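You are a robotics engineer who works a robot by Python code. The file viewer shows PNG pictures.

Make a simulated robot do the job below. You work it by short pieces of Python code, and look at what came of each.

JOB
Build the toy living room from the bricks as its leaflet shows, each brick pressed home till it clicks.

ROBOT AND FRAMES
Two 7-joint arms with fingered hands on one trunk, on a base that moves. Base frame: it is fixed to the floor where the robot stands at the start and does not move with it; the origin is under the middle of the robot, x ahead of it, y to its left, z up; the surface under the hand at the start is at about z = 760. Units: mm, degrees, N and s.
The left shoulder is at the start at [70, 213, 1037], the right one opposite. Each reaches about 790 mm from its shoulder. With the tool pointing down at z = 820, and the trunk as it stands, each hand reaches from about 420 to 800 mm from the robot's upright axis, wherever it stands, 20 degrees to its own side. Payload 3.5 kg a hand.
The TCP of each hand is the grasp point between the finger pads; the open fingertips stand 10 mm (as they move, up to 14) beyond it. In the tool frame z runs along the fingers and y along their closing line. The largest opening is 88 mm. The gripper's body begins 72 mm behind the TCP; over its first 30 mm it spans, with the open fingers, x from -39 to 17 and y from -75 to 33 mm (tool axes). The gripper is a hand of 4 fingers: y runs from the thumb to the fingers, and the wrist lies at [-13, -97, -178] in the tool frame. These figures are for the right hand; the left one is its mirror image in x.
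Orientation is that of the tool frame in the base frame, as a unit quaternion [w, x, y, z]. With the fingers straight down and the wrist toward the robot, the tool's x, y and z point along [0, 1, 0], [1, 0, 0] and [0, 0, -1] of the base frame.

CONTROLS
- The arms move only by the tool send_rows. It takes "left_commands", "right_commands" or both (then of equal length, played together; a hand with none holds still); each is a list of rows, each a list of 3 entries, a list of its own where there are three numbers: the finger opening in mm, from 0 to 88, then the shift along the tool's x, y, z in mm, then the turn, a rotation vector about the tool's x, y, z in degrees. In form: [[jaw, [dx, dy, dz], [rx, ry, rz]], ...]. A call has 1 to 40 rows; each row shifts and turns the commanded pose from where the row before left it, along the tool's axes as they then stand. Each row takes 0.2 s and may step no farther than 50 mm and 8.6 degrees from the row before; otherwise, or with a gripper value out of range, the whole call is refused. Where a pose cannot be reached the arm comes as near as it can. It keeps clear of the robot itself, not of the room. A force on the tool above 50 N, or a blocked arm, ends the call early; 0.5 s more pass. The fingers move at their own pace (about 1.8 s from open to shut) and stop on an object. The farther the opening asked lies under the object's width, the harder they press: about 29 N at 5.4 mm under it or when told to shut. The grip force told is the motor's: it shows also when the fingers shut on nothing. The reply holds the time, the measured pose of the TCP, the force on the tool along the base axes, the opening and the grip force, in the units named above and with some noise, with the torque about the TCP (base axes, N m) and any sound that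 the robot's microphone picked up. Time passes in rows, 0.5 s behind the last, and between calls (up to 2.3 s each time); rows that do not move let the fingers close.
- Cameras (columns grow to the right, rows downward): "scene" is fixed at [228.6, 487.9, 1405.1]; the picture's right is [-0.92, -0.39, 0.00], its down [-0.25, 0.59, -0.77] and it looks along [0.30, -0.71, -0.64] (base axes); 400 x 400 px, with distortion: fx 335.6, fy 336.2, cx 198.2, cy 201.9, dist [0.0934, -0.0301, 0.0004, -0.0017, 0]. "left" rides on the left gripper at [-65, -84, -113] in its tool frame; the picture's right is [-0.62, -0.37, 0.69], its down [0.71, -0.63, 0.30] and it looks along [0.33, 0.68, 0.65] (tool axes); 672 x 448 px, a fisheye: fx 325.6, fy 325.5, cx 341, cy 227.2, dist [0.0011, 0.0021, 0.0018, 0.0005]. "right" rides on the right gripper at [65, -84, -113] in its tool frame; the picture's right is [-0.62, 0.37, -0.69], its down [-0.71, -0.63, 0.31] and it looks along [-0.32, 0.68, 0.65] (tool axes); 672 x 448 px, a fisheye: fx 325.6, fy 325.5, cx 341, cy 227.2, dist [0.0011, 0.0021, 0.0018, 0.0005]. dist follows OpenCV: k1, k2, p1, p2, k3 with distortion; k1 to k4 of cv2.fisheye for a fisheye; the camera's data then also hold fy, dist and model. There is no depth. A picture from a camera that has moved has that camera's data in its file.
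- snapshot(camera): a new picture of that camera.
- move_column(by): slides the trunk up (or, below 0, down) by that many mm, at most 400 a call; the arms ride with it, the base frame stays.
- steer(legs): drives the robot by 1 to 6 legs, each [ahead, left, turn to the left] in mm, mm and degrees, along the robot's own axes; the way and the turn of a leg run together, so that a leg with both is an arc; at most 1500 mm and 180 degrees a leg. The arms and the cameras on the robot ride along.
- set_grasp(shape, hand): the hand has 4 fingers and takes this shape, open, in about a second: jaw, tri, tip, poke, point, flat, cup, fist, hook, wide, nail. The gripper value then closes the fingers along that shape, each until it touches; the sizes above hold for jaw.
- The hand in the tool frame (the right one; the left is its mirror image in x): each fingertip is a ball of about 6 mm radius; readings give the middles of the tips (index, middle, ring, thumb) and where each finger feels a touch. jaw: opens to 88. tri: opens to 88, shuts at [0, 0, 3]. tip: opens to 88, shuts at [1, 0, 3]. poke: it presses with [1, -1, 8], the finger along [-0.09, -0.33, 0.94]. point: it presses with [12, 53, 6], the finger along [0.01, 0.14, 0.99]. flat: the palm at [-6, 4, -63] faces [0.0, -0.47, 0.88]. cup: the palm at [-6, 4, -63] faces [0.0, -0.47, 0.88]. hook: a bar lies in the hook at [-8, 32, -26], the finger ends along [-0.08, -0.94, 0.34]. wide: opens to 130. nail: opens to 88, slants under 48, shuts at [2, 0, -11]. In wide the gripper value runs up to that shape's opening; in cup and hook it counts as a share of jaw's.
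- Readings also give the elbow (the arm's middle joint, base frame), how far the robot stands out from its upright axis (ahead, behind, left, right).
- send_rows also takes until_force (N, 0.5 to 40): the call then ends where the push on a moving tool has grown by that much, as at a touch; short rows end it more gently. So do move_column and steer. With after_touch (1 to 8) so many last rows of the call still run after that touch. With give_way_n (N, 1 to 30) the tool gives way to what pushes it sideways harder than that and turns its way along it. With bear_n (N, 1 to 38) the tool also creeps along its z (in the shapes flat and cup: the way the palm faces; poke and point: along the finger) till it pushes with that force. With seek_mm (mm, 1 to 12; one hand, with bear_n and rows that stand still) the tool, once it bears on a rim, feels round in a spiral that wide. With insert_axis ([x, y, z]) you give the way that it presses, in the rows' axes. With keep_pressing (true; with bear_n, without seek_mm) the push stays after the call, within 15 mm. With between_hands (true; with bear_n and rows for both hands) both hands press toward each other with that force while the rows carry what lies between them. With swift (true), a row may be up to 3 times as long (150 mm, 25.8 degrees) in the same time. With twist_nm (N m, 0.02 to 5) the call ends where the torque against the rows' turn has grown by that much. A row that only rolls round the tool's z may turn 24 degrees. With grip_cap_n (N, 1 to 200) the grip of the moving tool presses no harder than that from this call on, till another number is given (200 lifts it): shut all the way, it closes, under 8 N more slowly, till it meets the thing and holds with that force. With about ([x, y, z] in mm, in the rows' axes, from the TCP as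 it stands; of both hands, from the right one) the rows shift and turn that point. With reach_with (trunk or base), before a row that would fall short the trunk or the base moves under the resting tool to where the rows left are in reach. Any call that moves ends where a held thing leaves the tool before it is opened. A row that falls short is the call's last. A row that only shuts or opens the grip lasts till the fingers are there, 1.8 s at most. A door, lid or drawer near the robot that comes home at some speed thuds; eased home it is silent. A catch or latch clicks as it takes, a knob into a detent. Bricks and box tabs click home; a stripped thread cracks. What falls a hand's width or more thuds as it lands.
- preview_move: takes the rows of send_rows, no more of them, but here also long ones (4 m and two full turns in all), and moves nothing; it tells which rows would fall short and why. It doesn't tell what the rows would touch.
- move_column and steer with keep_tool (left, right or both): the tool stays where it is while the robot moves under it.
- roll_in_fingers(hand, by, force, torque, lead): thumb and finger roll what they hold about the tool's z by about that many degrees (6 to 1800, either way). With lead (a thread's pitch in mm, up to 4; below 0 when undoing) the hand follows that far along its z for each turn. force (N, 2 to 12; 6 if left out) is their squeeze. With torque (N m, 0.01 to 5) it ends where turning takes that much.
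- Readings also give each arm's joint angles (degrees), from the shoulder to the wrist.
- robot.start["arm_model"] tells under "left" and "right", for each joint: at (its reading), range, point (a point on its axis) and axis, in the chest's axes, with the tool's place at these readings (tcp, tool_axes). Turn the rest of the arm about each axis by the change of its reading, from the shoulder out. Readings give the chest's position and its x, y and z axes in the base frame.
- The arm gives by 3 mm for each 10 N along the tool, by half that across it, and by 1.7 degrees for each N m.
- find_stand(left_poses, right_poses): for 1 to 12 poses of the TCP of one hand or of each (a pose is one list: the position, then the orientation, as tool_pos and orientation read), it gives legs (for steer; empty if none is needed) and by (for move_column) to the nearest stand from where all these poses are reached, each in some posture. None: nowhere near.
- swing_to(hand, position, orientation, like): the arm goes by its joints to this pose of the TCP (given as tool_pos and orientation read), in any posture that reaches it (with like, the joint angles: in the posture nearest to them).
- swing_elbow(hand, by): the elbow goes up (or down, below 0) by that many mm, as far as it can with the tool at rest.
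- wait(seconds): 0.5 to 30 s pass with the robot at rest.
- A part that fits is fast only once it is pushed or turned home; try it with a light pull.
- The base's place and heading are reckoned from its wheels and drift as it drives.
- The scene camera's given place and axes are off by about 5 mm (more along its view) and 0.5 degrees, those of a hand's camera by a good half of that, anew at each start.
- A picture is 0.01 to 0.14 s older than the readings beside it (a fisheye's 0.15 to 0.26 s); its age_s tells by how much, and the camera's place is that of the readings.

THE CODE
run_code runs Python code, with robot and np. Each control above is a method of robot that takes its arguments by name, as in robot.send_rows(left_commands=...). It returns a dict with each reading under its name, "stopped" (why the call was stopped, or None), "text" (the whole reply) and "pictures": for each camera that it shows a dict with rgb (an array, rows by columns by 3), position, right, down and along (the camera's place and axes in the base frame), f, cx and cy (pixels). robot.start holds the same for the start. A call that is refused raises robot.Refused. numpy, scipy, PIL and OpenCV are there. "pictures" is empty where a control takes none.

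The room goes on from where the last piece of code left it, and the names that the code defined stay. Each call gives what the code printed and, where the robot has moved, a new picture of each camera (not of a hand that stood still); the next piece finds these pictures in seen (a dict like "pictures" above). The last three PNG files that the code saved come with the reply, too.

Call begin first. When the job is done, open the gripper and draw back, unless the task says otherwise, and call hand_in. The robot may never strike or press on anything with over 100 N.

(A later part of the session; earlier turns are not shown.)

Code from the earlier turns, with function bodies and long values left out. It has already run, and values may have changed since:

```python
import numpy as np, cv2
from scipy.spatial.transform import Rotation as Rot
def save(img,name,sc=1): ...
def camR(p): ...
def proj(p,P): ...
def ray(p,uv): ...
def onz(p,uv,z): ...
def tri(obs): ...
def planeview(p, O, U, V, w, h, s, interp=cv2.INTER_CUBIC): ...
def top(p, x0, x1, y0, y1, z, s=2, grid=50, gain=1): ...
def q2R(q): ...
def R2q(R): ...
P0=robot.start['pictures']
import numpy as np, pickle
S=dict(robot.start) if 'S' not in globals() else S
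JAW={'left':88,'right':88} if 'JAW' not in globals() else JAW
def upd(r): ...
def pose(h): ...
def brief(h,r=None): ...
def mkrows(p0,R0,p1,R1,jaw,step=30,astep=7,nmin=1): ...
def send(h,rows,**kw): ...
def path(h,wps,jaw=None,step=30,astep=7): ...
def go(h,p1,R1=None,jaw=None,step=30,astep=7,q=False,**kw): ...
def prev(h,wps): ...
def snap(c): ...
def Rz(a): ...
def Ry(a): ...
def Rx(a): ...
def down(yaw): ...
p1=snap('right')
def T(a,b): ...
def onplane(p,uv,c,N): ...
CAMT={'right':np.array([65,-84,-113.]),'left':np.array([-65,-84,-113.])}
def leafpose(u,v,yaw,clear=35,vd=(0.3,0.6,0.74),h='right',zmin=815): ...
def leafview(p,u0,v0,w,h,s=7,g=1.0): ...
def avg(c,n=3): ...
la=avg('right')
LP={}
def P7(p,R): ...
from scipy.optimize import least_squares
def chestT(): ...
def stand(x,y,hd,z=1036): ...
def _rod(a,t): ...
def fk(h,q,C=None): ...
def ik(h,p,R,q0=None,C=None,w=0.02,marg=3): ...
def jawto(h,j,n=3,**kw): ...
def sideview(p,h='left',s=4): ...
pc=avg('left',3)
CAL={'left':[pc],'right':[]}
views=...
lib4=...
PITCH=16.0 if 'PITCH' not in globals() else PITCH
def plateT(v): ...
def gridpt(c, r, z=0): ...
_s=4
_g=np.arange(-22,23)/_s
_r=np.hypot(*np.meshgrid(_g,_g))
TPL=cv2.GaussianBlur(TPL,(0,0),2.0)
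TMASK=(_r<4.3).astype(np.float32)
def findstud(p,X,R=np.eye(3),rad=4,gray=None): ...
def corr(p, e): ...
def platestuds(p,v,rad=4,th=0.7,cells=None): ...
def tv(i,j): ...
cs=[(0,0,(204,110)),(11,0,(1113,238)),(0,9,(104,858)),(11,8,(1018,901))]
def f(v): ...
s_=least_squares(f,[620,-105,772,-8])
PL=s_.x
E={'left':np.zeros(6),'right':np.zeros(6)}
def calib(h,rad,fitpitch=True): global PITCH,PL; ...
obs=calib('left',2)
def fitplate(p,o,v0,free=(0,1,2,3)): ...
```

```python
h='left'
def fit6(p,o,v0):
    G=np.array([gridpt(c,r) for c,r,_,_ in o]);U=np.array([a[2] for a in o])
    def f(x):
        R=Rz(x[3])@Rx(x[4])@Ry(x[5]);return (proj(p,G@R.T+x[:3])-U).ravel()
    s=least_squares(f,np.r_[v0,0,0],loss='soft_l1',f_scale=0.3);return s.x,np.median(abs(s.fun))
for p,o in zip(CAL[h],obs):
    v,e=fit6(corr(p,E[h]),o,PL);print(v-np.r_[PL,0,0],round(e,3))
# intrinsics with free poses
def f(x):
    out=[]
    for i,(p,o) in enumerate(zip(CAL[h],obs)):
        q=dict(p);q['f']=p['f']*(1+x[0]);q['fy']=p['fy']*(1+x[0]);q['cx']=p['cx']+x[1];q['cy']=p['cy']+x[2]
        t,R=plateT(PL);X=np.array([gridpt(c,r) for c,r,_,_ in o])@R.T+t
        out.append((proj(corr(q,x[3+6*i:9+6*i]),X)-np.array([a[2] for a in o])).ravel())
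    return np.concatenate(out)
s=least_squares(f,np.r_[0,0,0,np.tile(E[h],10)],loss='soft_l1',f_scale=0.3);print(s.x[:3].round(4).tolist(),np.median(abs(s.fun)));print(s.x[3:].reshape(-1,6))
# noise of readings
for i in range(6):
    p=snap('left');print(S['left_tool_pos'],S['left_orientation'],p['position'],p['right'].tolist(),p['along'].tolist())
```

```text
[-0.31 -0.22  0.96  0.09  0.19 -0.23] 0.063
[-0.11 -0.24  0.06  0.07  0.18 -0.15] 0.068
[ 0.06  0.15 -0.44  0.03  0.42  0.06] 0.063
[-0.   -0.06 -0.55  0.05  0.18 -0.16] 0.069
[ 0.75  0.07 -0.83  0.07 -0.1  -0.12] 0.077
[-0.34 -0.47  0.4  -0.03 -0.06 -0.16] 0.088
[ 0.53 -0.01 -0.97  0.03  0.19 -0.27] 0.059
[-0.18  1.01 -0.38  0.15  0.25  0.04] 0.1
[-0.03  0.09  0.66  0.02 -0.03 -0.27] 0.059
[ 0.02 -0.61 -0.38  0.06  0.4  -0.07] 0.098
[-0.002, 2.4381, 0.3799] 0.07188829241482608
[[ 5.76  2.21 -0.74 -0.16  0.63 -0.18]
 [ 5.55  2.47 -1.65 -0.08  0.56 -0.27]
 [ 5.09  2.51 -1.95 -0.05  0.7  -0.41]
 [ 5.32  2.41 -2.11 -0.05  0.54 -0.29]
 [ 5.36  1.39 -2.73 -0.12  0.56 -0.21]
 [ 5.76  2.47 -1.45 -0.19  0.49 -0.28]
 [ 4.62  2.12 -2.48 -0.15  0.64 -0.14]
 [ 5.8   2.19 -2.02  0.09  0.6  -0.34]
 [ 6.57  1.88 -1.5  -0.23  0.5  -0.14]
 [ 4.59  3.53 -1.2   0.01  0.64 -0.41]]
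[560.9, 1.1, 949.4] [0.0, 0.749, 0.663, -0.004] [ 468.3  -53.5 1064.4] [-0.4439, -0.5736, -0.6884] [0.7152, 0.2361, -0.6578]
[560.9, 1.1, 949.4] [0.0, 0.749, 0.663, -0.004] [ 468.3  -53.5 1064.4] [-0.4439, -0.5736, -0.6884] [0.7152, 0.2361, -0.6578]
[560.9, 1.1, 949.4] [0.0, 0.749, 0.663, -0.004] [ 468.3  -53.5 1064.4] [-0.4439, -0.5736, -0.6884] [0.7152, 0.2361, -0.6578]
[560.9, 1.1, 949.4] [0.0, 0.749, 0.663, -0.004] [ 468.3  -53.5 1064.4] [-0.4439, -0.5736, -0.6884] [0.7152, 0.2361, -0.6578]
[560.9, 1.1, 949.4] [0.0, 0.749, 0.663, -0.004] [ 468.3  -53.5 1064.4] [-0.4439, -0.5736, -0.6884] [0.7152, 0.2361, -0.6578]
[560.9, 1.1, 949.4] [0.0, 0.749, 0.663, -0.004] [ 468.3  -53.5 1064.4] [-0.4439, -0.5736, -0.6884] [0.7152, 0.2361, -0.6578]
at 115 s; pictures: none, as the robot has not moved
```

```python
a=snap('left');b=snap('left');print(np.abs(a['rgb'].astype(int)-b['rgb']).mean())
L=[]
for i in range(10):
    upd(robot.wait(seconds=0.5));p=snap('left')
    v,e=fitplate(corr(p,E['left']),platestuds(corr(p,E['left']),PL,2),PL)
    pt,Rt=pose('left')
    print(S['left_tool_pos'],np.degrees(Rot.from_matrix(down(-7).T@Rt).as_rotvec()),p['position'],Rt.T@(p['position']-pt),v-PL,S['left_contact_force'],S['left_grip_width'],S['left_fingertips'][0])
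```

```text
3.5400313120039684
[560.6, 1.0, 949.2] [ 0.14 -0.33 -0.03] [ 468.2  -53.5 1064.4] [ -65.98  -85.39 -114.61] [-0.13 -0.49 -0.19 -0.04] [0.1, 0.1, 0.0] 38.8 [-6.7, 25.8, 3.1]
[560.7, 1.0, 949.3] [ 0.14 -0.33 -0.03] [ 468.2  -53.5 1064.4] [ -65.99  -85.49 -114.51] [-0.15 -0.47 -0.2  -0.04] [-0.4, -0.1, 0.1] 38.8 [-6.7, 25.8, 3.1]
[560.7, 1.1, 949.3] [ 0.14 -0.33 -0.03] [ 468.2  -53.5 1064.4] [ -66.09  -85.47 -114.51] [-0.15 -0.54 -0.24 -0.03] [0.0, 0.2, 0.4] 38.8 [-6.7, 25.8, 3.1]
[560.7, 1.1, 949.3] [ 0.14 -0.33 -0.03] [ 468.2  -53.5 1064.4] [ -66.09  -85.47 -114.51] [-0.16 -0.52 -0.22 -0.04] [0.7, 0.0, -0.1] 38.8 [-6.7, 25.8, 3.1]
[560.7, 1.1, 949.3] [ 0.14 -0.33 -0.03] [ 468.2  -53.5 1064.4] [ -66.09  -85.47 -114.51] [-0.16 -0.51 -0.25 -0.03] [0.3, 0.2, 0.7] 38.8 [-6.7, 25.8, 3.1]
[560.7, 1.1, 949.3] [ 0.14 -0.33 -0.03] [ 468.2  -53.5 1064.4] [ -66.09  -85.47 -114.51] [-0.17 -0.51 -0.21 -0.04] [0.3, 1.0, -0.4] 38.8 [-6.7, 25.8, 3.1]
[560.7, 1.0, 949.3] [ 0.14 -0.33 -0.03] [ 468.2  -53.5 1064.4] [ -65.99  -85.49 -114.51] [-0.16 -0.51 -0.21 -0.04] [-0.4, -0.1, -0.3] 38.8 [-6.7, 25.8, 3.1]
[560.7, 1.0, 949.3] [ 0.14 -0.33 -0.03] [ 468.2  -53.5 1064.4] [ -65.99  -85.49 -114.51] [-0.16 -0.5  -0.21 -0.03] [-1.1, 0.1, 0.2] 38.8 [-6.7, 25.8, 3.1]
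[560.7, 1.0, 949.3] [ 0.14 -0.33 -0.03] [ 468.2  -53.5 1064.4] [ -65.99  -85.49 -114.51] [-0.15 -0.51 -0.22 -0.03] [0.1, 0.4, 0.4] 38.8 [-6.7, 25.8, 3.1]
[560.7, 1.1, 949.3] [ 0.14 -0.33 -0.03] [ 468.2  -53.5 1064.4] [ -66.09  -85.47 -114.51] [-0.16 -0.52 -0.22 -0.03] [-0.5, 0.9, 0.0] 38.8 [-6.7, 25.8, 3.1]
at 120 s; pictures: scene
```

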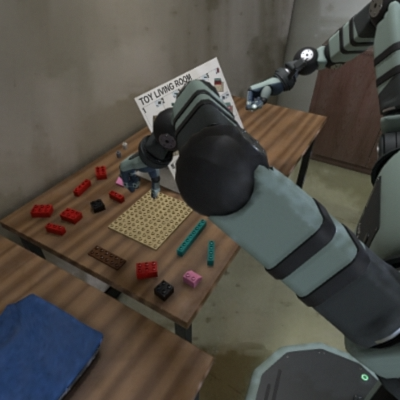

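```python
for p in CAL['left']+[P0['left']|{'tool':(np.array(robot.start['left_tool_pos']),q2R(robot.start['left_orientation']))}]:
    pt,Rt=p['tool']; print(Rt.T@(p['position']-pt),np.degrees(Rot.from_matrix(Rt.T@camR(p).T).as_rotvec()))
print()
for p in list(LP.values())+[la,p1]:
    pt,Rt=p['tool']; print(Rt.T@(p['position']-pt),np.degrees(Rot.from_matrix(Rt.T@camR(p).T).as_rotvec()))
# calibrate against TCP reading instead
h='left'
Rm=Rot.from_matrix(np.array([p['tool'][1].T@camR(p).T for p in CAL[h]])).mean().as_matrix()
def fromtool(p):
    q=dict(p);pt,Rt=p['tool'];q['position']=pt+Rt@CAMT[h];q['right'],q['down'],q['along']=(Rt@Rm).T;return q
for conv in (lambda p:p,fromtool):
    def f(x):
        t,R=plateT(x[6:10]); R=R@Rx(x[11])@Ry(x[12]); out=[]
        for p,o in zip(CAL[h],obs):
            X=np.array([gridpt(c,r) for c,r,_,_ in o])*x[10]/PITCH@R.T+t
            out.append((proj(corr(conv(p),x[:6]),X)-np.array([a[2] for a in o])).ravel())
        return np.concatenate(out)
    s=least_squares(f,np.r_[E[h],PL,PITCH,0,0]);print(s.x.round(2).tolist(),np.sqrt(np.mean(s.fun**2)))
```

```text
[ -64.46  -84.25 -114.5 ] [ -44.82  -43.77 -128.42]
[ -65.59  -84.76 -113.27] [ -45.03  -43.82 -128.35]
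[ -64.28  -85.2  -112.97] [ -45.08  -43.78 -128.33]
[ -65.08  -84.97 -114.1 ] [ -45.19  -43.81 -128.5 ]
[ -64.65  -83.08 -112.85] [ -44.94  -43.73 -128.6 ]
[ -66.24  -83.44 -114.6 ] [ -45.    -43.7  -128.24]
[ -63.08  -83.86 -113.61] [ -44.74  -43.9  -128.46]
[ -65.27  -86.31 -112.29] [ -45.22  -43.64 -128.41]
[ -64.14  -84.22 -115.59] [ -44.93  -43.99 -128.42]
[ -66.12  -85.9  -114.15] [ -45.11  -43.78 -128.39]
[ -64.96  -83.76 -114.29] [ -45.11  -43.59 -128.34]

[  68.08  -84.91 -115.6 ] [-45.02  43.67 128.36]
[  65.13  -85.29 -111.2 ] [-44.99  43.63 128.31]
[  66.87  -84.87 -110.7 ] [-45.09  43.75 128.35]
[  67.01  -82.54 -112.2 ] [-45.13  43.68 128.35]
[  66.9   -84.49 -111.57] [-45.    43.78 128.43]
[  65.53  -83.04 -113.73] [-44.81  43.81 128.46]
[  65.73  -84.13 -111.  ] [-45.03  43.61 128.42]
[  66.16  -83.06 -111.29] [-44.95  43.6  128.41]
[6.15, 2.32, -2.51, 0.03, -0.02, -0.21, 611.84, -107.27, 770.75, -7.68, 16.16, 0.19, -0.18] 0.5239603716411935
[4.5, 3.07, 0.37, -0.31, 0.4, -0.61, 613.32, -105.8, 769.2, -7.27, 16.08, -0.07, 0.18] 0.5094723841482777
at 120 s; pictures: none, as the robot has not moved
```

```python
lib5=r'''
RM={'left':Rot.from_rotvec(np.radians([-45.01,-43.77,-128.40])).as_matrix(),'right':Rot.from_rotvec(np.radians([-45.01,43.77,128.40])).as_matrix()}
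CAMT={'right':np.array([65.2,-84.4,-113.4]),'left':np.array([-65.2,-84.4,-113.4])}
def mix(p):
    h=p['cam'];q=dict(p);pt,Rt=p['tool']
    R=Rot.from_matrix(np.array([Rt@RM[h],camR(p).T])).mean().as_matrix()
    q['position']=(pt+Rt@CAMT[h]+p['position'])/2;q['right'],q['down'],q['along']=R.T
    Rt2=R@RM[h].T; q['tool']=(q['position']-Rt2@CAMT[h],Rt2)
    return q
def look(h,n=3):
    return corr(mix(avg(h,n)),E[h])
BH=19.2; SH=4.0
def spec(nx,ny,kind='brick'): return dict(nx=nx,ny=ny,kind=kind,H=6.4 if kind=='plate' else BH)
def bstuds(b):
    xs=(np.arange(b['nx'])-(b['nx']-1)/2)*PITCH; ys=(np.arange(b['ny'])-(b['ny']-1)/2)*PITCH
    if b['kind']=='slope': xs=xs[1:]
    return np.array([[x,y,b['H']+SH] for x in xs for y in ys])
LIP=3.4
def bfaces(b):
    a=b['nx']*PITCH/2-0.15;c=b['ny']*PITCH/2-0.15;H=b['H']
    if b['kind']=='round':
        n=24;ang=np.arange(n)*2*np.pi/n;poly=[(a*np.cos(t),a*np.sin(t)) for t in ang]
        V=np.array([[x,y,z] for z in (0,H) for x,y in poly])
    elif b['kind']=='slope':
        prof=[(-a,0),(a,0),(a,H),(0,H),(-a,LIP)];n=5
        V=np.array([[x,y,z] for y in (c,-c) for x,z in prof])
    else:
        n=4;V=np.array([[x,y,z] for z in (0,H) for x,y in [(-a,-c),(a,-c),(a,c),(-a,c)]])
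    F=[list(range(n))[::-1],list(range(n,2*n))]+[[i,(i+1)%n,n+(i+1)%n,n+i] for i in range(n)]
    cen=V.mean(0);Ns=[]
    for f in F:
        N_=np.cross(V[f[1]]-V[f[0]],V[f[2]]-V[f[1]]);N_/=np.linalg.norm(N_)
        if N_@(V[f[0]]-cen)<0:N_=-N_
        Ns.append(N_)
    return V,F,Ns
def bedges(b,camb,step=2.5):
    V,F,Ns=bfaces(b);Ed={}
    for f,N_ in zip(F,Ns):
        d=camb-V[f].mean(0);vis=N_@d/np.linalg.norm(d)
        for i in range(len(f)): Ed.setdefault(tuple(sorted((f[i],f[(i+1)%len(f)]))),[]).append((vis,N_))
    P=[];D=[];Sil=[];st=bstuds(b)
    for (i,j),fs in Ed.items():
        v=[f[0] for f in fs]
        if max(v)<=0: continue
        sil=min(v)<=0
        if not sil and (min(v)<0.15 or fs[0][1]@fs[1][1]>0.9): continue
        if sil and max(v)<0.15 and b['kind']!='round': continue
        L=np.linalg.norm(V[j]-V[i]);d=(V[j]-V[i])/L
        for t in (np.arange(1.8,L-1.7,step) if L>4 else [L/2]):
            X=V[i]+d*t; r=camb-X
            if sil and X[2]>b['H']-1 and r[2]>0:
                occ=False
                for k in (0,0.5,1):
                    Y=X+r/r[2]*SH*k
                    if np.linalg.norm(st[:,:2]-Y[:2],axis=1).min()<5.8: occ=True
                if occ: continue
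            P.append(X);D.append(d);Sil.append(sil)
    return np.array(P),np.array(D),np.array(Sil)
def edgeobs(p,b,T,rng=3):
    t,R=T;P,D,Sil=bedges(b,R.T@(p['position']-t))
    uv=proj(p,P@R.T+t);tg=proj(p,(P+D)@R.T+t)-uv;tg/=np.linalg.norm(tg,axis=1,keepdims=True);nr=np.stack([-tg[:,1],tg[:,0]],1)
    ks=np.arange(-rng-1,rng+1.01,0.25);img=p['rgb'].astype(np.float32);prof=0
    for o in(-1.5,0,1.5):
        Q=(uv[:,None]+ks[None,:,None]*nr[:,None]+o*tg[:,None]).astype(np.float32)
        prof=prof+cv2.remap(img,Q[...,0],Q[...,1],cv2.INTER_CUBIC)/3
    g=np.linalg.norm(prof[:,6:]-prof[:,:-6],axis=2);k2=ks[3:-3];out=[]
    for i in range(len(P)):
        if not(5<uv[i,0]<667 and 5<uv[i,1]<443) or np.hypot(uv[i,0]-p['cx'],uv[i,1]-p['cy'])>350: continue
        if p.get('mask') is not None and p['mask'][int(uv[i,1]),int(uv[i,0])]: continue
        j=(g[i]*np.exp(-k2**2/(2*(rng*1.0)**2))).argmax()
        while 0<j<len(k2)-1 and max(g[i,j-1],g[i,j+1])>g[i,j]: j+=1 if g[i,j+1]>g[i,j-1] else -1
        if j==0 or j==len(k2)-1 or g[i,j]<5: continue
        lo=max(j-4,0);hi=min(j+5,len(k2));w=np.clip(g[i,lo:hi]-0.7*g[i,j],0,None);k=(w*k2[lo:hi]).sum()/w.sum()
        out.append((P[i],uv[i]+k*nr[i],nr[i],min(1,g[i,j]/20)*(1 if Sil[i] else 0.6)))
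    return out
def applyT(T,x,piv):
    t,R=T;dR=Rot.from_rotvec(np.radians(x[3:6])).as_matrix();c=t+R@piv
    return c+x[:3]+dR@(t-c),dR@R
def fitbrick(ps,b,T0,sig=(5,5,0.01,0.01,0.01,10),its=((4,4),(2.5,2.5),(1.5,1.5)),ws=3,we=1,th=0.6,info=False):
    piv=np.array([0,0,b['H']*0.7]);x=np.zeros(6);sig=np.array(sig,float)
    for rad,rng in its:
        T=applyT(T0,x,piv);so=[];eo=[]
        for p in ps:
            gray=p['rgb'].astype(np.float32).max(2);o=[]
            for X in bstuds(b):
                f=findstud(p,T[0]+T[1]@X,T[1],rad,gray)
                if f and f[1]>th and not(p.get('mask') is not None and p['mask'][int(f[0][1]),int(f[0][0])]): o.append((X,f[0],f[1]))
            so.append(o);eo.append(edgeobs(p,b,T,rng) if we else [])
        def f(x):
            t,R=applyT(T0,x,piv);out=[]
            for p,o,e in zip(ps,so,eo):
                if o: out.append((proj(p,np.array([a[0] for a in o])@R.T+t)-np.array([a[1] for a in o])).ravel()*ws)
                if e: out.append(((proj(p,np.array([a[0] for a in e])@R.T+t)-np.array([a[1] for a in e]))*np.array([a[2] for a in e])).sum(1)*np.array([a[3] for a in e])*we)
            r=np.concatenate(out) if out else np.zeros(1);c=max(0.5,rng/3)
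            r=np.sign(r)*c*np.sqrt(np.log1p((r/c)**2))
            return np.r_[r,x/sig*0.5]
        s=least_squares(f,x);x=s.x
    T=applyT(T0,x,piv)
    I=dict(x=x,ns=[len(o) for o in so],ne=[len(e) for e in eo],med=float(np.median(abs(s.fun[:-6]))),so=so,eo=eo,sd=0.5*np.sqrt(np.diag(np.linalg.inv(s.jac.T@s.jac))))
    return (T,I) if info else T
def overlay(p,items,half=None,sc=None,size=440,gam=0.7):
    t,R=items[0][1];b=items[0][0];c=proj(p,t+R@[0,0,b['H']/2])
    if half is None: half=int(np.abs(proj(p,bfaces(b)[0]@R.T+t)-c).max()+16)
    sc=size/(2*half);x0,y0=c[0]-half,c[1]-half
    im=cv2.warpAffine(p['rgb'],np.array([[sc,0,-x0*sc],[0,sc,-y0*sc]]),(size,size),flags=cv2.INTER_CUBIC)
    im=(255*(im/255.)**gam).astype(np.uint8)
    for k,(b,(t,R)) in enumerate(items):
        col=[(0,255,0),(255,255,0),(0,255,255)][k%3]
        P,D,_=bedges(b,R.T@(p['position']-t),2.0)
        a=np.arange(10)*np.pi/5;ring=np.stack([3*np.cos(a),3*np.sin(a),0*a],1)
        P=np.vstack([P]+[s+ring for s in bstuds(b)])
        for u in (proj(p,P@R.T+t)-[x0,y0])*sc: cv2.circle(im,(int(u[0]*16),int(u[1]*16)),14,col,-1,cv2.LINE_AA,4)
    return im
def yawof(R): return float(np.degrees(np.arctan2(R[1,0],R[0,0])))
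def coarse(p,b,xy,z,yaws,rad=10):
    # search x,y,yaw by stud template on the stud-top plane
    zt=z+b['H']+SH;n=int((rad+max(b['nx'],b['ny'])*8+8)*_s);g=np.arange(-n,n+1)/_s;X,Y=np.meshgrid(g,g)
    uv=proj(p,np.stack([xy[0]+X,xy[1]+Y,zt+0*X],-1)).astype(np.float32)
    im=cv2.remap(p['rgb'].astype(np.float32).max(2),uv[...,0],uv[...,1],cv2.INTER_CUBIC)
    m=np.clip(np.nan_to_num(cv2.matchTemplate(im,TPL,cv2.TM_CCOEFF_NORMED,mask=TMASK),posinf=0,neginf=0),0,1)**2
    k=(m.shape[0]-1)//2;r=int(rad*_s);best=(-1,)
    for yw in yaws:
        acc=0
        for s in bstuds(b)@Rz(yw).T:
            i=k+int(round(s[0]*_s));j=k+int(round(s[1]*_s));acc=acc+m[j-r:j+r+1,i-r:i+r+1]
        j,i=np.unravel_index(acc.argmax(),acc.shape)
        if acc[j,i]>best[0]: best=(acc[j,i],xy[0]+(i-r)/_s,xy[1]+(j-r)/_s,yw)
    return (np.array([best[1],best[2],z]),Rz(best[3])),best[0]/len(bstuds(b))
'''
open('lib5.py','w').write(lib5); exec(lib5)
RAW={'left':CAL['left']}; CAL['left']=[mix(p) for p in RAW['left']]
obs=calib('left',3);obs=calib('left',2)
for p,o in zip(CAL['left'],obs):
    v,e=fitplate(corr(p,E['left']),o,PL);print(v-PL,round(e,2))
```

```text
[119, 113, 116, 120, 113, 115, 109, 101, 112, 119]
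[5.361, 2.738, -0.833, -0.131, 0.181, -0.43, 612.545, -106.544, 769.964, -7.482, 16.128] rms 0.36399622571960255 0.2672017650870089
[119, 113, 116, 120, 113, 115, 109, 101, 111, 119]
[5.366, 2.742, -0.83, -0.13, 0.18, -0.431, 612.544, -106.543, 769.964, -7.482, 16.128] rms 0.36382406023786845 0.2652876033826601
[-0.45 -0.01  0.82  0.05] 0.07
[-0.09  0.11  0.36  0.04] 0.07
[-0.06  0.18  0.03 -0.06] 0.1
[ 0.19 -0.46 -0.81 -0.08] 0.08
[ 0.54  0.05 -0.36 -0.04] 0.07
[-0.23 -0.3   0.16 -0.  ] 0.09
[-0.05  0.15 -0.51  0.  ] 0.09
[ 0.33  0.42 -0.01  0.01] 0.1
[ 0.01 -0.26  0.09 -0.01] 0.08
[ 0.19 -0.29 -0.38 -0.05] 0.1
at 120 s; pictures: none, as the robot has not moved
```

```python
CL=[corr(p,E['left']) for p in CAL['left']]
T18=spec(8,1)
p=CL[9]
ZT=759.5
T,sc_=coarse(p,T18,(478,-75),ZT,np.arange(75,95,1),12);print(T[0],yawof(T[1]),sc_)
ps=[CL[i] for i in (2,4,5,9)]
for q in ps:
    Tq,I=fitbrick([q],T18,T,sig=(5,5,5,0.01,0.01,5),we=0,info=True);print(Tq[0],yawof(Tq[1]),I['ns'],I['med'],I['sd'])
TA,I=fitbrick(ps,T18,T,sig=(5,5,5,0.01,0.01,5),we=0,info=True);print(TA[0],yawof(TA[1]),I['ns'],I['med'])
ims=[]
for q in ps:
    Tq=fitbrick([q],T18,TA,sig=(5,5,0.01,0.01,0.01,5),we=0);ims.append(overlay(q,[(T18,Tq)],size=660))
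save(np.vstack([np.hstack(ims[:2]),np.hstack(ims[2:])]),'a.png')
p=look('left');pt,Rt=p['tool'];sc=5
im=cv2.resize(p['rgb'][180:380,250:450],None,fx=sc,fy=sc,interpolation=cv2.INTER_CUBIC)
for t in [[-7,25.5,3],[7,25.5,3],[0,-25.7,2.8]]:
    X=pt+Rt@t;u=(proj(p,X)-[250,180]+0.5)*sc-0.5;cv2.circle(im,tuple(u.astype(int)),int(6/np.linalg.norm(X-p['position'])*325*sc),(0,255,0),1)
save(im,'b.png',0.7)
```

```text
[479.25 -73.25 759.5 ] 86.0 0.32495058
[477.5  -73.28 759.8 ] 84.09637746770636 [8] 0.17461019367326708 [0.04 0.06 0.17 0.01 0.01 0.06]
[478.   -73.59 758.57] 84.3268718219656 [8] 0.1196268206963273 [0.08 0.15 0.25 0.01 0.01 0.07]
[478.16 -76.41 755.94] 83.83991967837018 [8] 0.46505592532573914 [0.07 0.23 0.42 0.01 0.01 0.08]
[478.31 -73.33 757.73] 84.96355689791324 [3] 0.06202929193913028 [0.28 0.14 1.55 0.01 0.01 0.36]
[477.63 -73.42 760.13] 84.15665803037663 [8, 8, 6, 3] 0.34646712164754756
at 120 s; pictures: a.png, b.png
```

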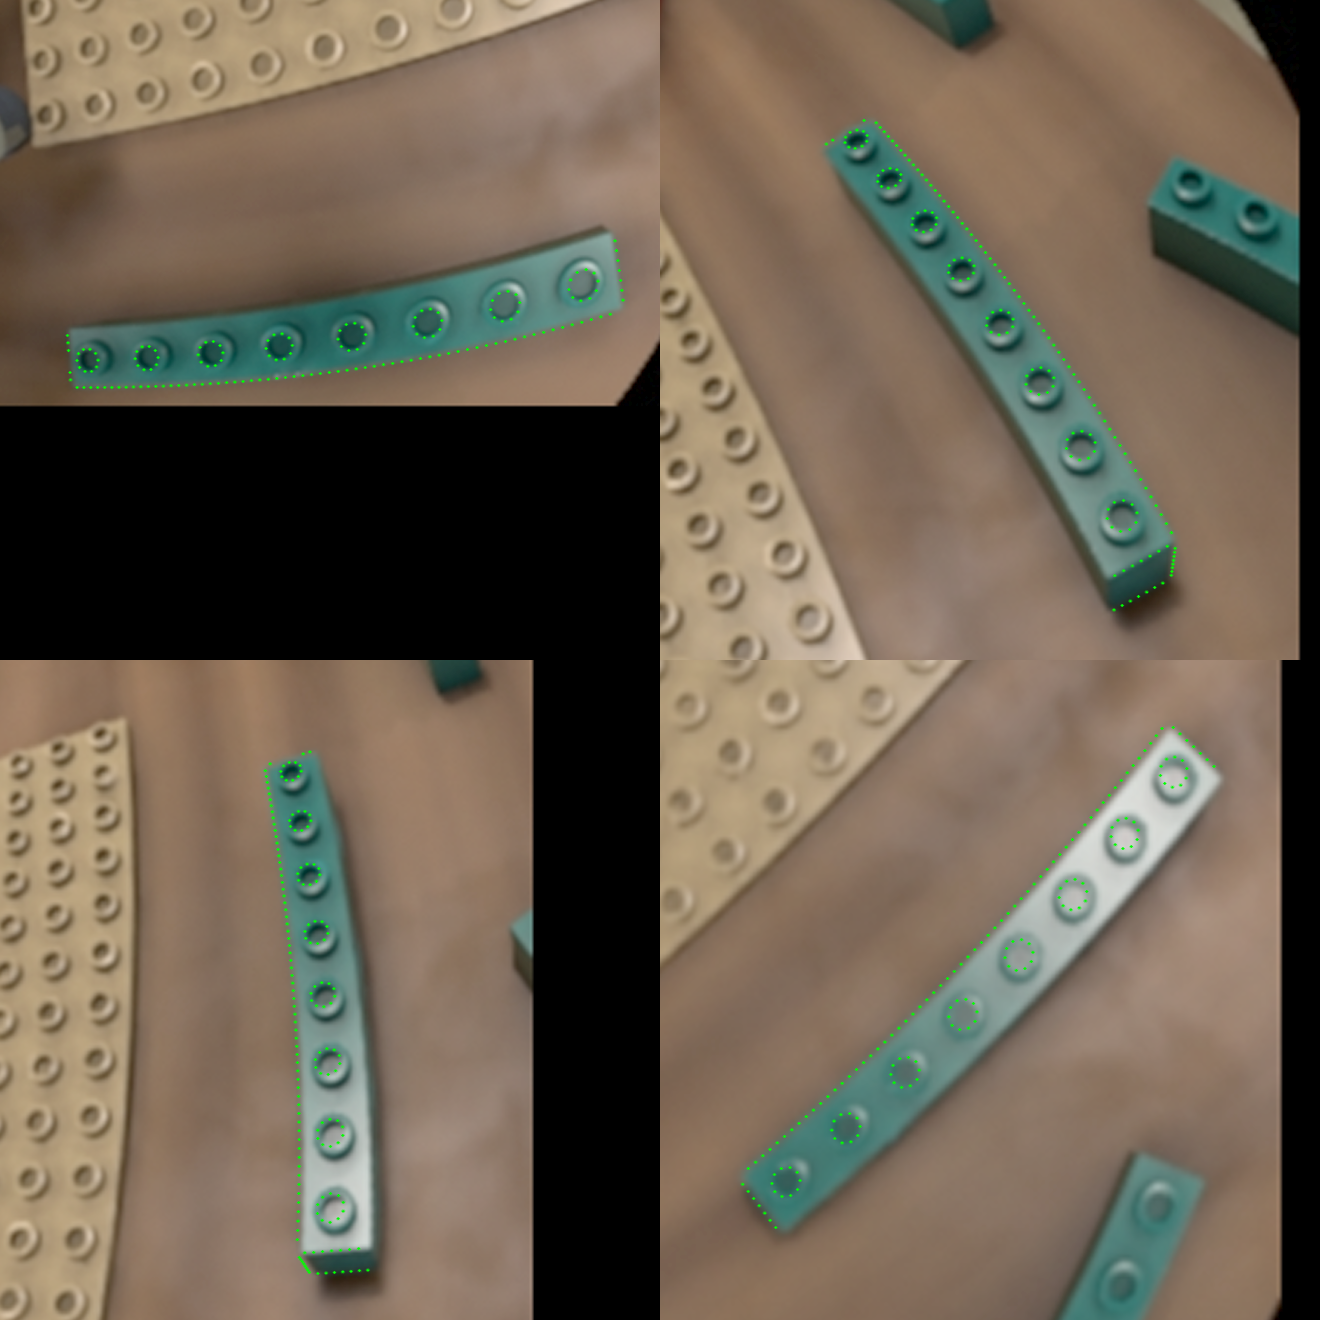

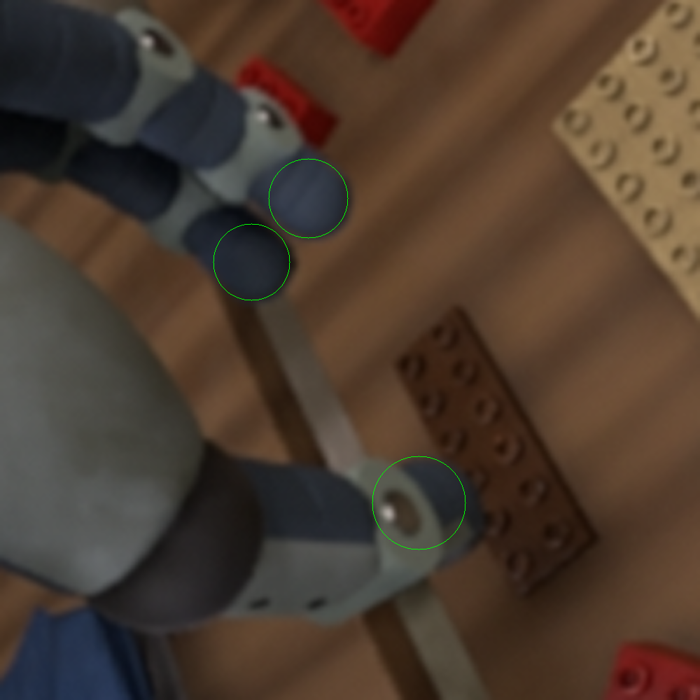

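```python
lib6=r'''
ZT=760.0
def jawto(h,j,n=3,**kw): return send(h,[[j,[0,0,0],[0,0,0]]]*n,**kw)
def rel(h,d,rv=(0,0,0),R=None,step=10,astep=6,nmin=1,jaw=None,hold=0,**kw):
    # shift d and turn rv (deg) given in base axes
    if R is None: R=pose(h)[1]
    R1=Rot.from_rotvec(np.radians(rv)).as_matrix()@R; j=JAW[h] if jaw is None else jaw
    rows=mkrows(np.zeros(3),R,np.array(d,float),R1,j,step,astep,nmin)+[[j,[0,0,0],[0,0,0]]]*hold
    return send(h,rows,**kw)
def moveto(p,pt,Rt,**kw):
    # from the tool pose of look-picture p to the pose pt,Rt
    a,A=p['tool']; return rel(p['cam'],np.array(pt)-a,np.degrees(Rot.from_matrix(Rt@A.T).as_rotvec()),R=A,**kw)
def fmt(T): return '%s yaw %.2f tilt %s'%(np.round(T[0],2),yawof(T[1]),np.round(np.degrees([np.arcsin(-T[1][1,2]),np.arcsin(T[1][0,2])]),2))
def intool(p,T):
    a,A=p['tool']; return A.T@(T[0]-a),A.T@T[1]
def fromtool(p,G):
    a,A=p['tool']; return a+A@G[0],A@G[1]
def txt(r):
    for l in r['text'].split('\n'):
        k=l.split(':')[0]
        if k not in r or 'touch' in k or 'sound' in k or 'heard' in k: print('   |',l)
'''
open('lib6.py','w').write(lib6); exec(lib6)
h='left'
pg=np.array([477.6,-73.4,825]);Rg=down(-5.8)
print(prev(h,[(pg,Rg),(pg-[0,0,50],Rg)]))
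go(h,pg,Rg,jaw=32)
p=look(h)
TA=(np.array([477.6,-73.4,ZT]),Rz(84.2))
Tq,I=fitbrick([p],T18,TA,sig=(5,5,3,0.01,0.01,5),we=0,info=True);print(fmt(Tq),I['ns'],I['med'])
Tq,I=fitbrick([p],T18,TA,sig=(5,5,3,0.01,0.01,5),info=True);print(fmt(Tq),I['ns'],I['med'])
T14=spec(4,1)
T2,s2=coarse(p,T14,(418,-42),ZT,np.arange(100,120,1),12);T2=fitbrick([p],T14,T2);print(fmt(T2))
save(overlay(p,[(T18,Tq),(T14,T2)],size=800,half=150),'a.png')
```

```text
every row is in reach
left fingertips at the last pose, as now bent (base frame): [[503.0, -85.0, 774.0], [504.0, -71.0, 774.0], [474.0, -54.0, 824.0], [452.0, -73.0, 775.0]]
left t 122.2 pos [477.7 -74.  826.9] F [0.4, -1.0, -0.1] M [-0.04, -0.02, -0.03] w 30.7 g 0.0 stop None
   | left joints allow a turn about the tool's z of: [170.0, -30.0]
   err [ 0.1 -0.6  1.9] [ 0.2 -0.1  0. ] J [118.5, -6.8, 65.9, 98.4, 65.0, 12.6, 9.5]
[477.26 -76.8  760.55] yaw 84.11 tilt [-0.  0.] [5] 0.04697933268929223
[478.24 -76.1  758.33] yaw 83.78 tilt [ 0. -0.] [5] 0.13619000733071313
[412.81 -40.09 760.  ] yaw 109.50 tilt [0. 0.]
at 122 s; pictures: scene, left, a.png
```

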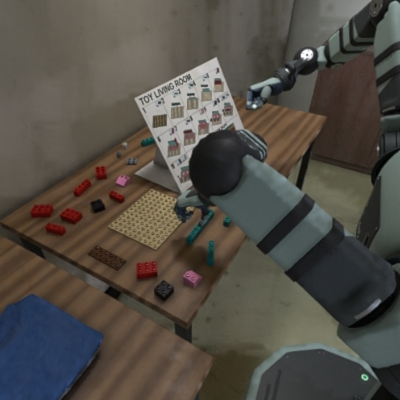

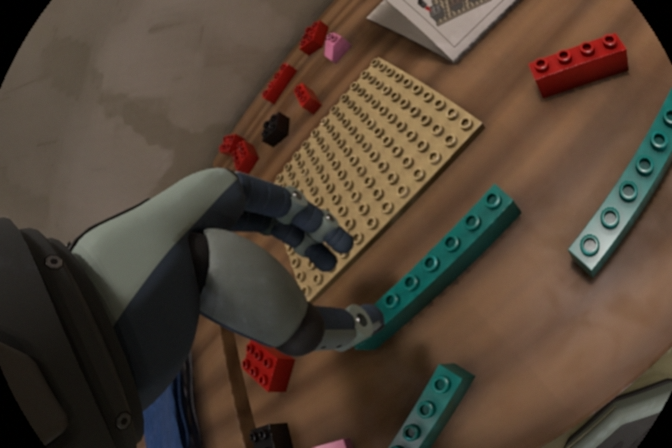

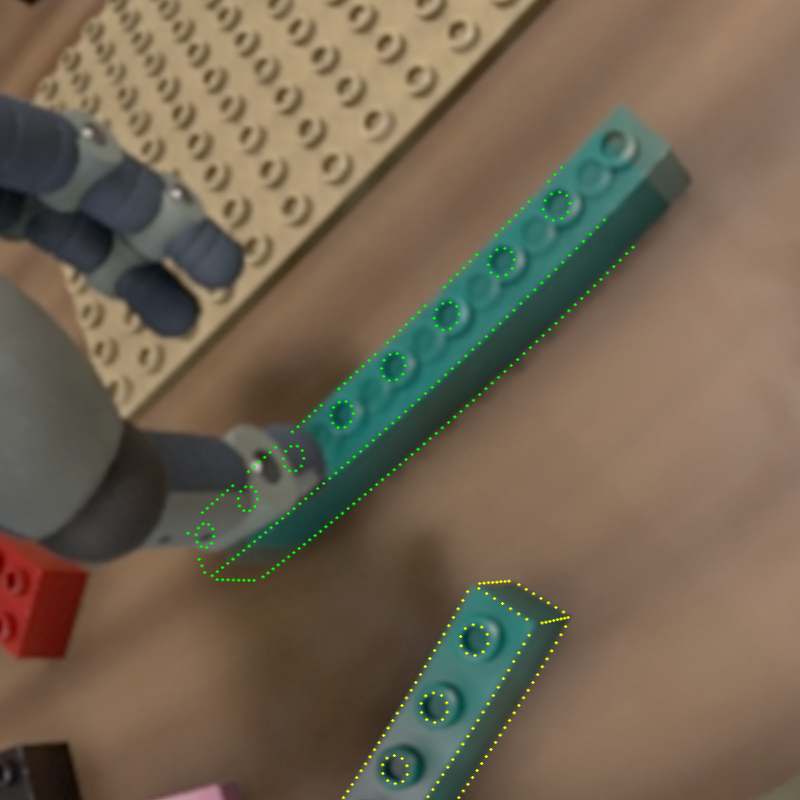

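```python
a=snap('left');upd(robot.wait(seconds=1));b=snap('left');print(a['age_s'],b['age_s'])
save(np.hstack([p['rgb'][160:380,330:540],a['rgb'][160:380,330:540],b['rgb'][160:380,330:540]]),'a.png',2.3)
print(proj(p,bstuds(T18)@TA[1].T+TA[0]))
```

```text
0.183 0.185
[[465.95 224.83]
 [445.18 246.1 ]
 [424.66 266.46]
 [404.71 285.66]
 [385.58 303.56]
 [367.44 320.08]
 [350.41 335.19]
 [334.54 348.94]]
at 123 s; pictures: scene, a.png
```

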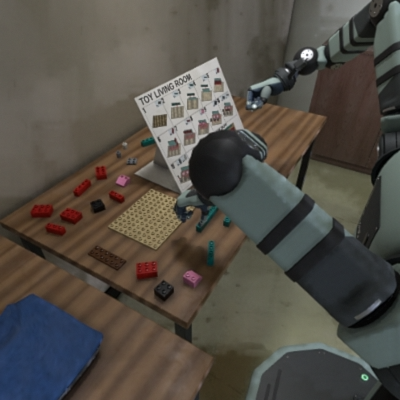

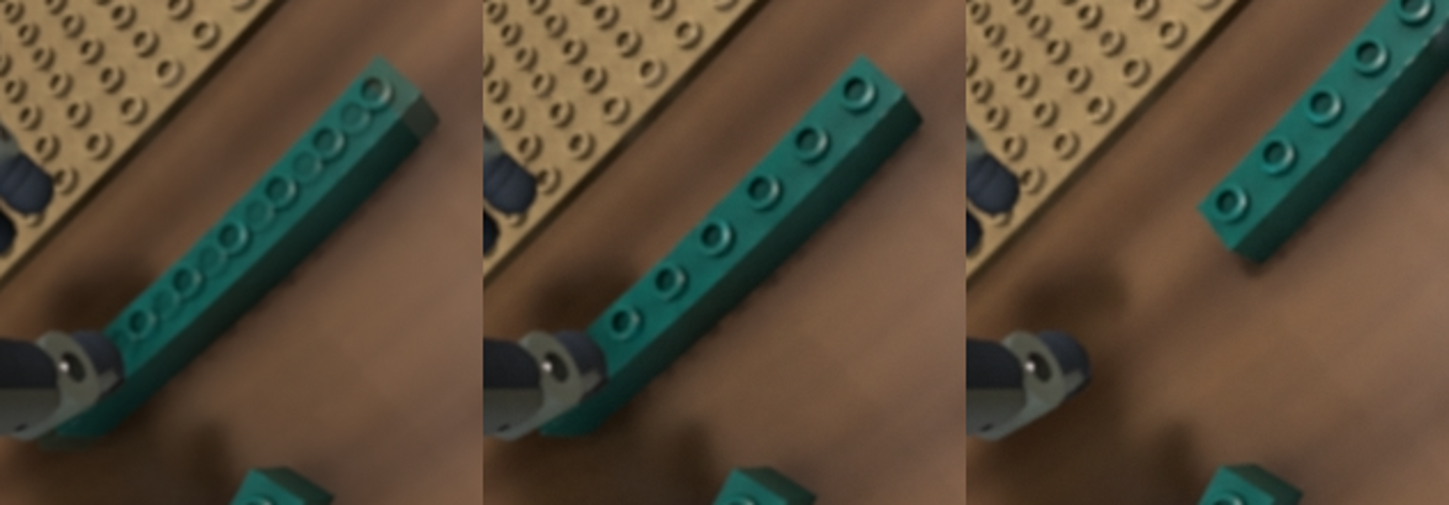

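```python
r=upd(robot.wait(seconds=2));txt(r)
p=look(h)
save(top(p,350,750,-420,100,770,2.2,gain=1.2),'a.png')
save(p['rgb'],'b.png',1.5)
```

```text
at 125 s; pictures: scene, a.png, b.png
```

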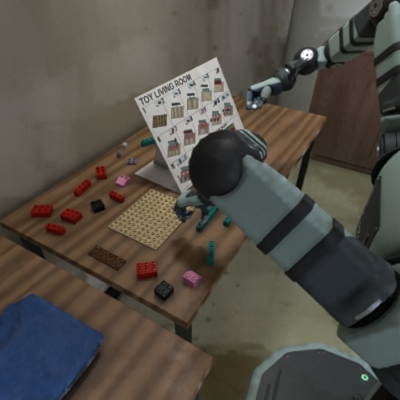

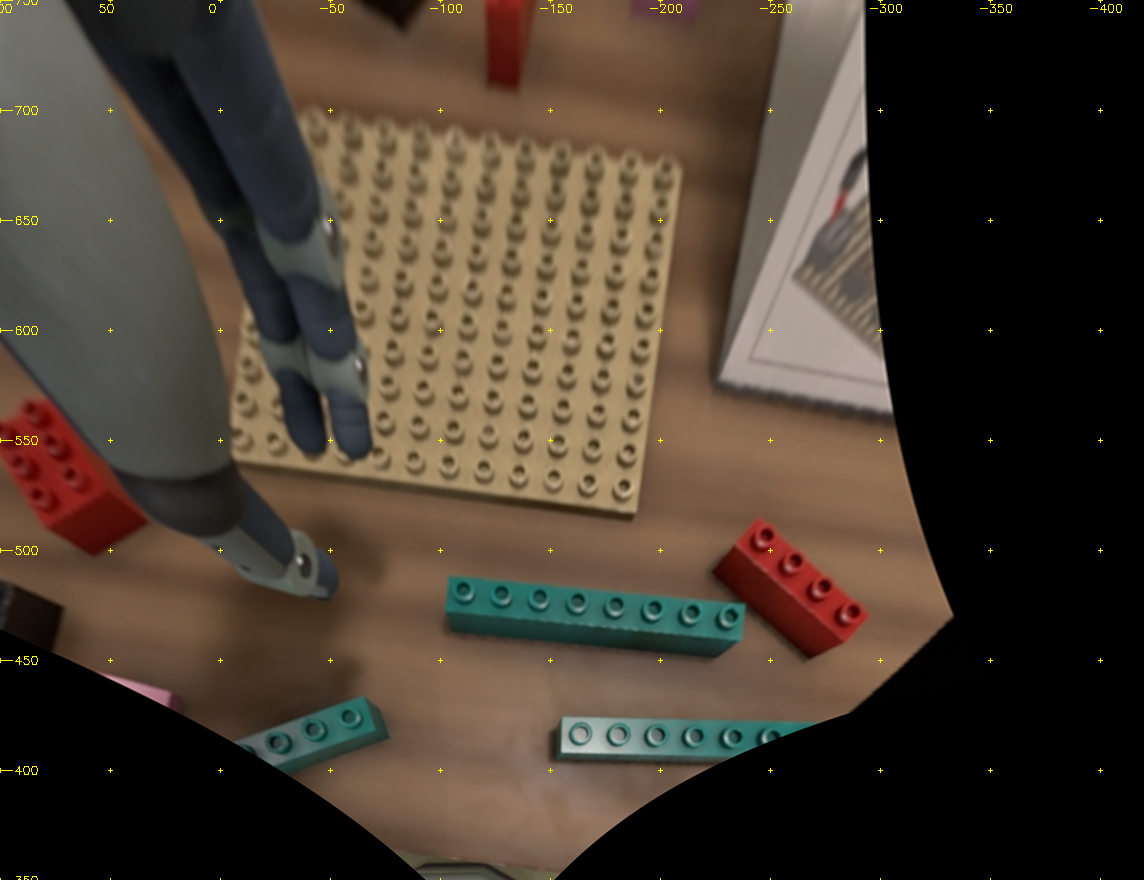

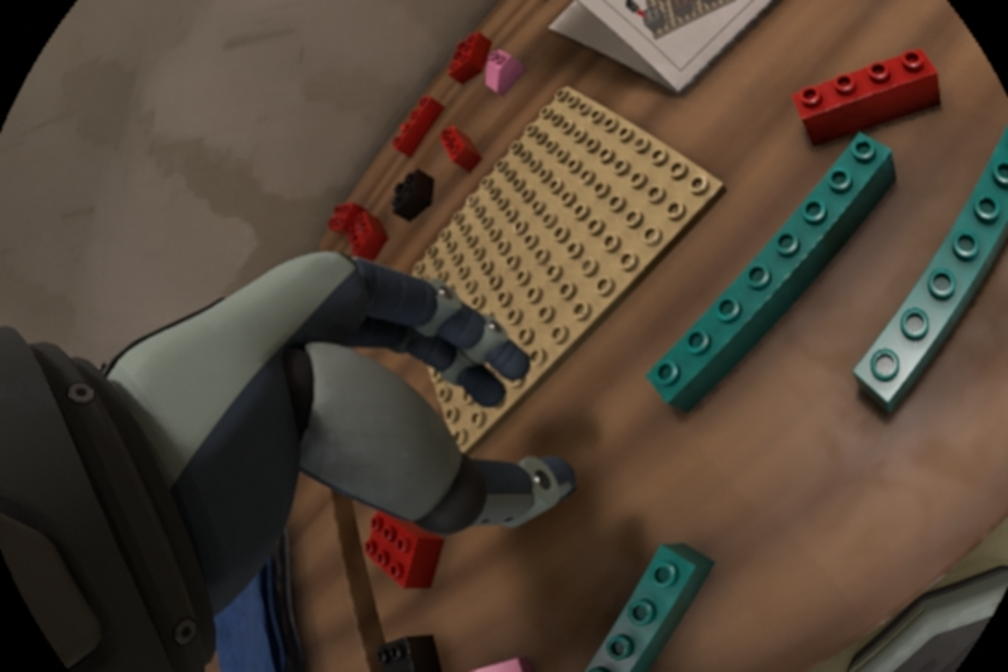

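```python
def look(h,n=3,w=0.5):
    if w: upd(robot.wait(seconds=w))
    return corr(mix(avg(h,n)),E[h])
TA,s2=coarse(p,T18,(468,-168),ZT,np.arange(78,92,1),7);TA=fitbrick([p],T18,TA);print(fmt(TA),s2)
Rg=down(yawof(TA[1])-90);pg=TA[0]+[0,0,55]
print(prev(h,[(pg,Rg),(pg-[0,0,40],Rg)]))
r=moveto(p,pg,Rg,step=25);brief(h,r)
p=look(h,w=1)
Tq,I=fitbrick([p],T18,TA,sig=(5,5,3,0.01,0.01,5),we=0,info=True);print(fmt(Tq),I['ns'],I['med'])
Tq,I=fitbrick([p],T18,TA,info=True);print(fmt(Tq),I['ns'],I['med'],p['tool'][0])
save(overlay(p,[(T18,Tq)],size=700),'a.png')
```

```text
[ 469.08 -168.32  760.  ] yaw 84.33 tilt [ 0. -0.] 0.8113023
every row is in reach
left fingertips at the last pose, as now bent (base frame): [[490.0, -179.0, 772.0], [491.0, -165.0, 772.0], [465.0, -148.0, 821.0], [447.0, -168.0, 773.0]]
left t 126.9 pos [ 468.8 -169.9  813.3] F [-0.3, 0.4, 0.3] M [-0.02, -0.02, -0.01] w 30.7 g 0.0 stop None
   | left joints allow a turn about the tool's z of: [130.0, 0.0]
[ 469.13 -167.    758.58] yaw 84.59 tilt [ 0. -0.] [5] 0.2892050146207109
[ 468.15 -167.5   760.  ] yaw 84.20 tilt [ 0. -0.] [5] 0.23966901084515263 [ 468.65 -169.91  813.41]
at 128 s; pictures: scene, left, a.png
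```

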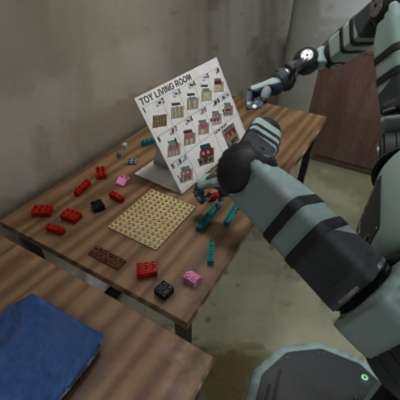

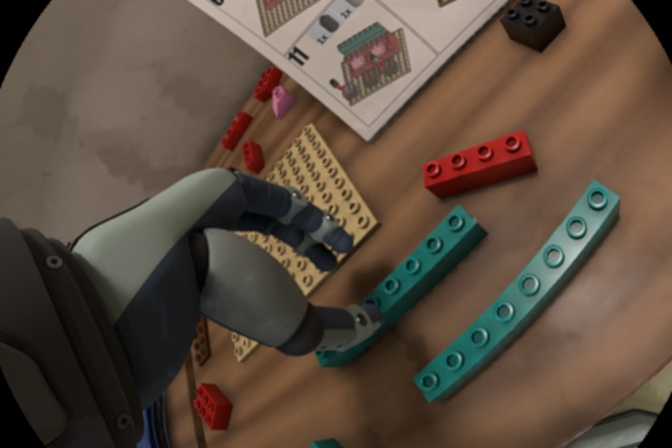

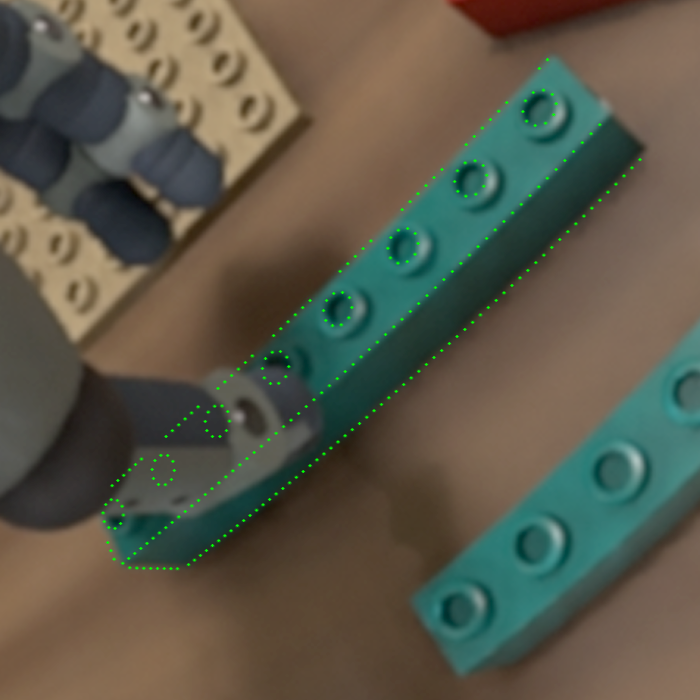

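```python
lib7=r'''
def thumbmask(p,w=None):
    h=p['cam'];w=S[h+'_grip_width'] if w is None else w;y=-(w/2+6.5);a,A=p['tool']
    k=np.clip((48-w)/32,-1,1)
    ch=[(np.array([0,y,2.5]),7.6),(np.array([0,y-4-4*k,-12]),9.0),(np.array([0,-35+5*k,-40]),11)]
    if S[h+'_shape']=='nail': ch=[(np.array([0,y,-11]),7.6),(np.array([0,y-17,-16]),9.0),(np.array([0,-36+4*k,-43]),11)]
    m=np.zeros(p['rgb'].shape[:2],np.uint8)
    for (c0,r0),(c1,r1) in zip(ch,ch[1:]):
        for t in np.linspace(0,1,8):
            X=a+A@(c0+(c1-c0)*t);u=proj(p,X);cv2.circle(m,(int(u[0]),int(u[1])),int((r0+(r1-r0)*t)/np.linalg.norm(X-p['position'])*326+2.5),1,-1)
    p['mask']=m;return p
def look(h,n=3,w=0.5):
    if w: upd(robot.wait(seconds=w))
    return thumbmask(corr(mix(avg(h,n)),E[h]))
def showmask(p):
    q=dict(p);im=p['rgb'].copy();e=cv2.morphologyEx(p['mask'],cv2.MORPH_GRADIENT,np.ones((2,2),np.uint8))>0;im[e]=(im[e]*0.5+[127,0,127]).astype(np.uint8);q['rgb']=im;return q
'''
open('lib7.py','w').write(lib7); exec(lib7)
r=moveto(p,Tq[0]+[0,0,15.7],down(yawof(Tq[1])-90),step=8,until_force=4);brief(h,r)
p=look(h)
Tq2,I=fitbrick([p],T18,Tq,sig=(5,5,2,0.01,0.01,5),info=True);print(fmt(Tq2),I['ns'],I['med'],intool(p,Tq2)[0])
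im1=overlay(showmask(p),[(T18,Tq2)],size=700)
save(im1,'a.png')
```

```text
left t 130.3 pos [ 467.9 -167.1  776.9] F [0.1, 0.2, 0.8] M [0.01, 0.01, 0.02] w 30.7 g 0.0 stop None
   | left joints allow a turn about the tool's z of: [130.0, 0.0]
[ 470.16 -167.23  758.  ] yaw 84.40 tilt [-0. -0.] [5] 0.16707050281968067 [ 0.04  2.12 19.11]
at 131 s; pictures: scene, left, a.png
```

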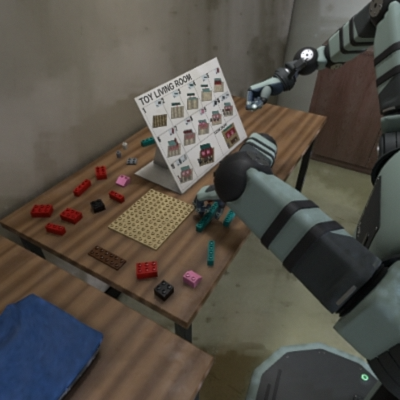

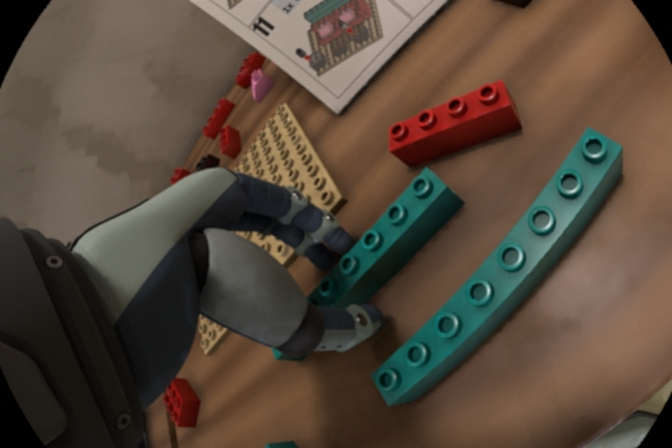

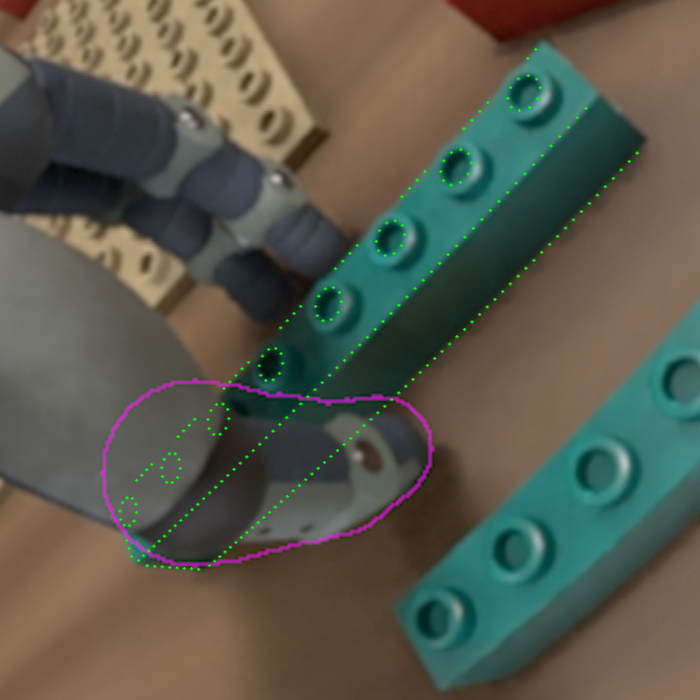

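```python
TB,s2=coarse(p,T18,(413,-212),ZT-1,np.arange(84,95,1),7);TB=fitbrick([p],T18,TB);print(fmt(TB),s2)
TR,s2=coarse(p,T14,(487,-255),ZT-1,np.arange(35,55,1),9);TR=fitbrick([p],T14,TR);print(fmt(TR),s2)
pp=p
def cost(sh,H):
    global SH
    SH=sh;out=[]
    for b,T in ((spec(8,1),Tq2),(spec(4,1),TR),(spec(8,1),TB)):
        b['H']=H
        T_,I=fitbrick([pp],b,T,sig=(5,5,5,0.01,0.01,5),its=((2,2),(1.5,1.5)),info=True);out.append((round(I['med'],3),round(float(T_[0][2]+H+sh),1)))
    return out
for H in (18.6,19.2,19.8):
    for sh in (2.4,2.8,3.2,3.6,4.0): print(H,sh,cost(sh,H))
SH=3.2
save(np.hstack([overlay(p,[(T14,fitbrick([p],T14,TR,sig=(5,5,5,0.01,0.01,5)))],size=700),overlay(p,[(T18,fitbrick([p],T18,Tq2,sig=(5,5,5,0.01,0.01,5)))],size=700)]),'a.png')
```

```text
[ 413.39 -217.17  759.  ] yaw 88.73 tilt [-0. -0.] 0.6439373
[ 481.61 -256.56  759.  ] yaw 48.38 tilt [-0.  0.] 0.8992036
18.6 2.4 [(0.074, 780.9), (0.142, 780.8), (0.178, 779.8)]
18.6 2.8 [(0.071, 781.1), (0.14, 781.2), (0.194, 780.2)]
18.6 3.2 [(0.094, 781.1), (0.13, 782.2), (0.184, 780.6)]
18.6 3.6 [(0.118, 781.4), (0.116, 782.7), (0.193, 781.0)]
18.6 4.0 [(0.118, 781.8), (0.135, 782.6), (0.18, 781.4)]
19.2 2.4 [(0.158, 779.3), (0.129, 779.3), (0.199, 779.5)]
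19.2 2.8 [(0.177, 780.2), (0.11, 779.6), (0.222, 780.2)]
19.2 3.2 [(0.171, 780.3), (0.123, 780.0), (0.21, 780.5)]
19.2 3.6 [(0.169, 780.5), (0.146, 780.3), (0.216, 780.9)]
19.2 4.0 [(0.155, 781.1), (0.154, 780.9), (0.218, 781.3)]
19.8 2.4 [(0.195, 777.8), (0.201, 777.7), (0.245, 779.5)]
19.8 2.8 [(0.273, 778.9), (0.197, 778.0), (0.253, 780.0)]
19.8 3.2 [(0.304, 779.3), (0.208, 778.5), (0.261, 780.4)]
19.8 3.6 [(0.303, 779.9), (0.208, 779.3), (0.263, 780.9)]
19.8 4.0 [(0.307, 780.4), (0.226, 780.1), (0.264, 781.3)]
at 131 s; pictures: a.png
```

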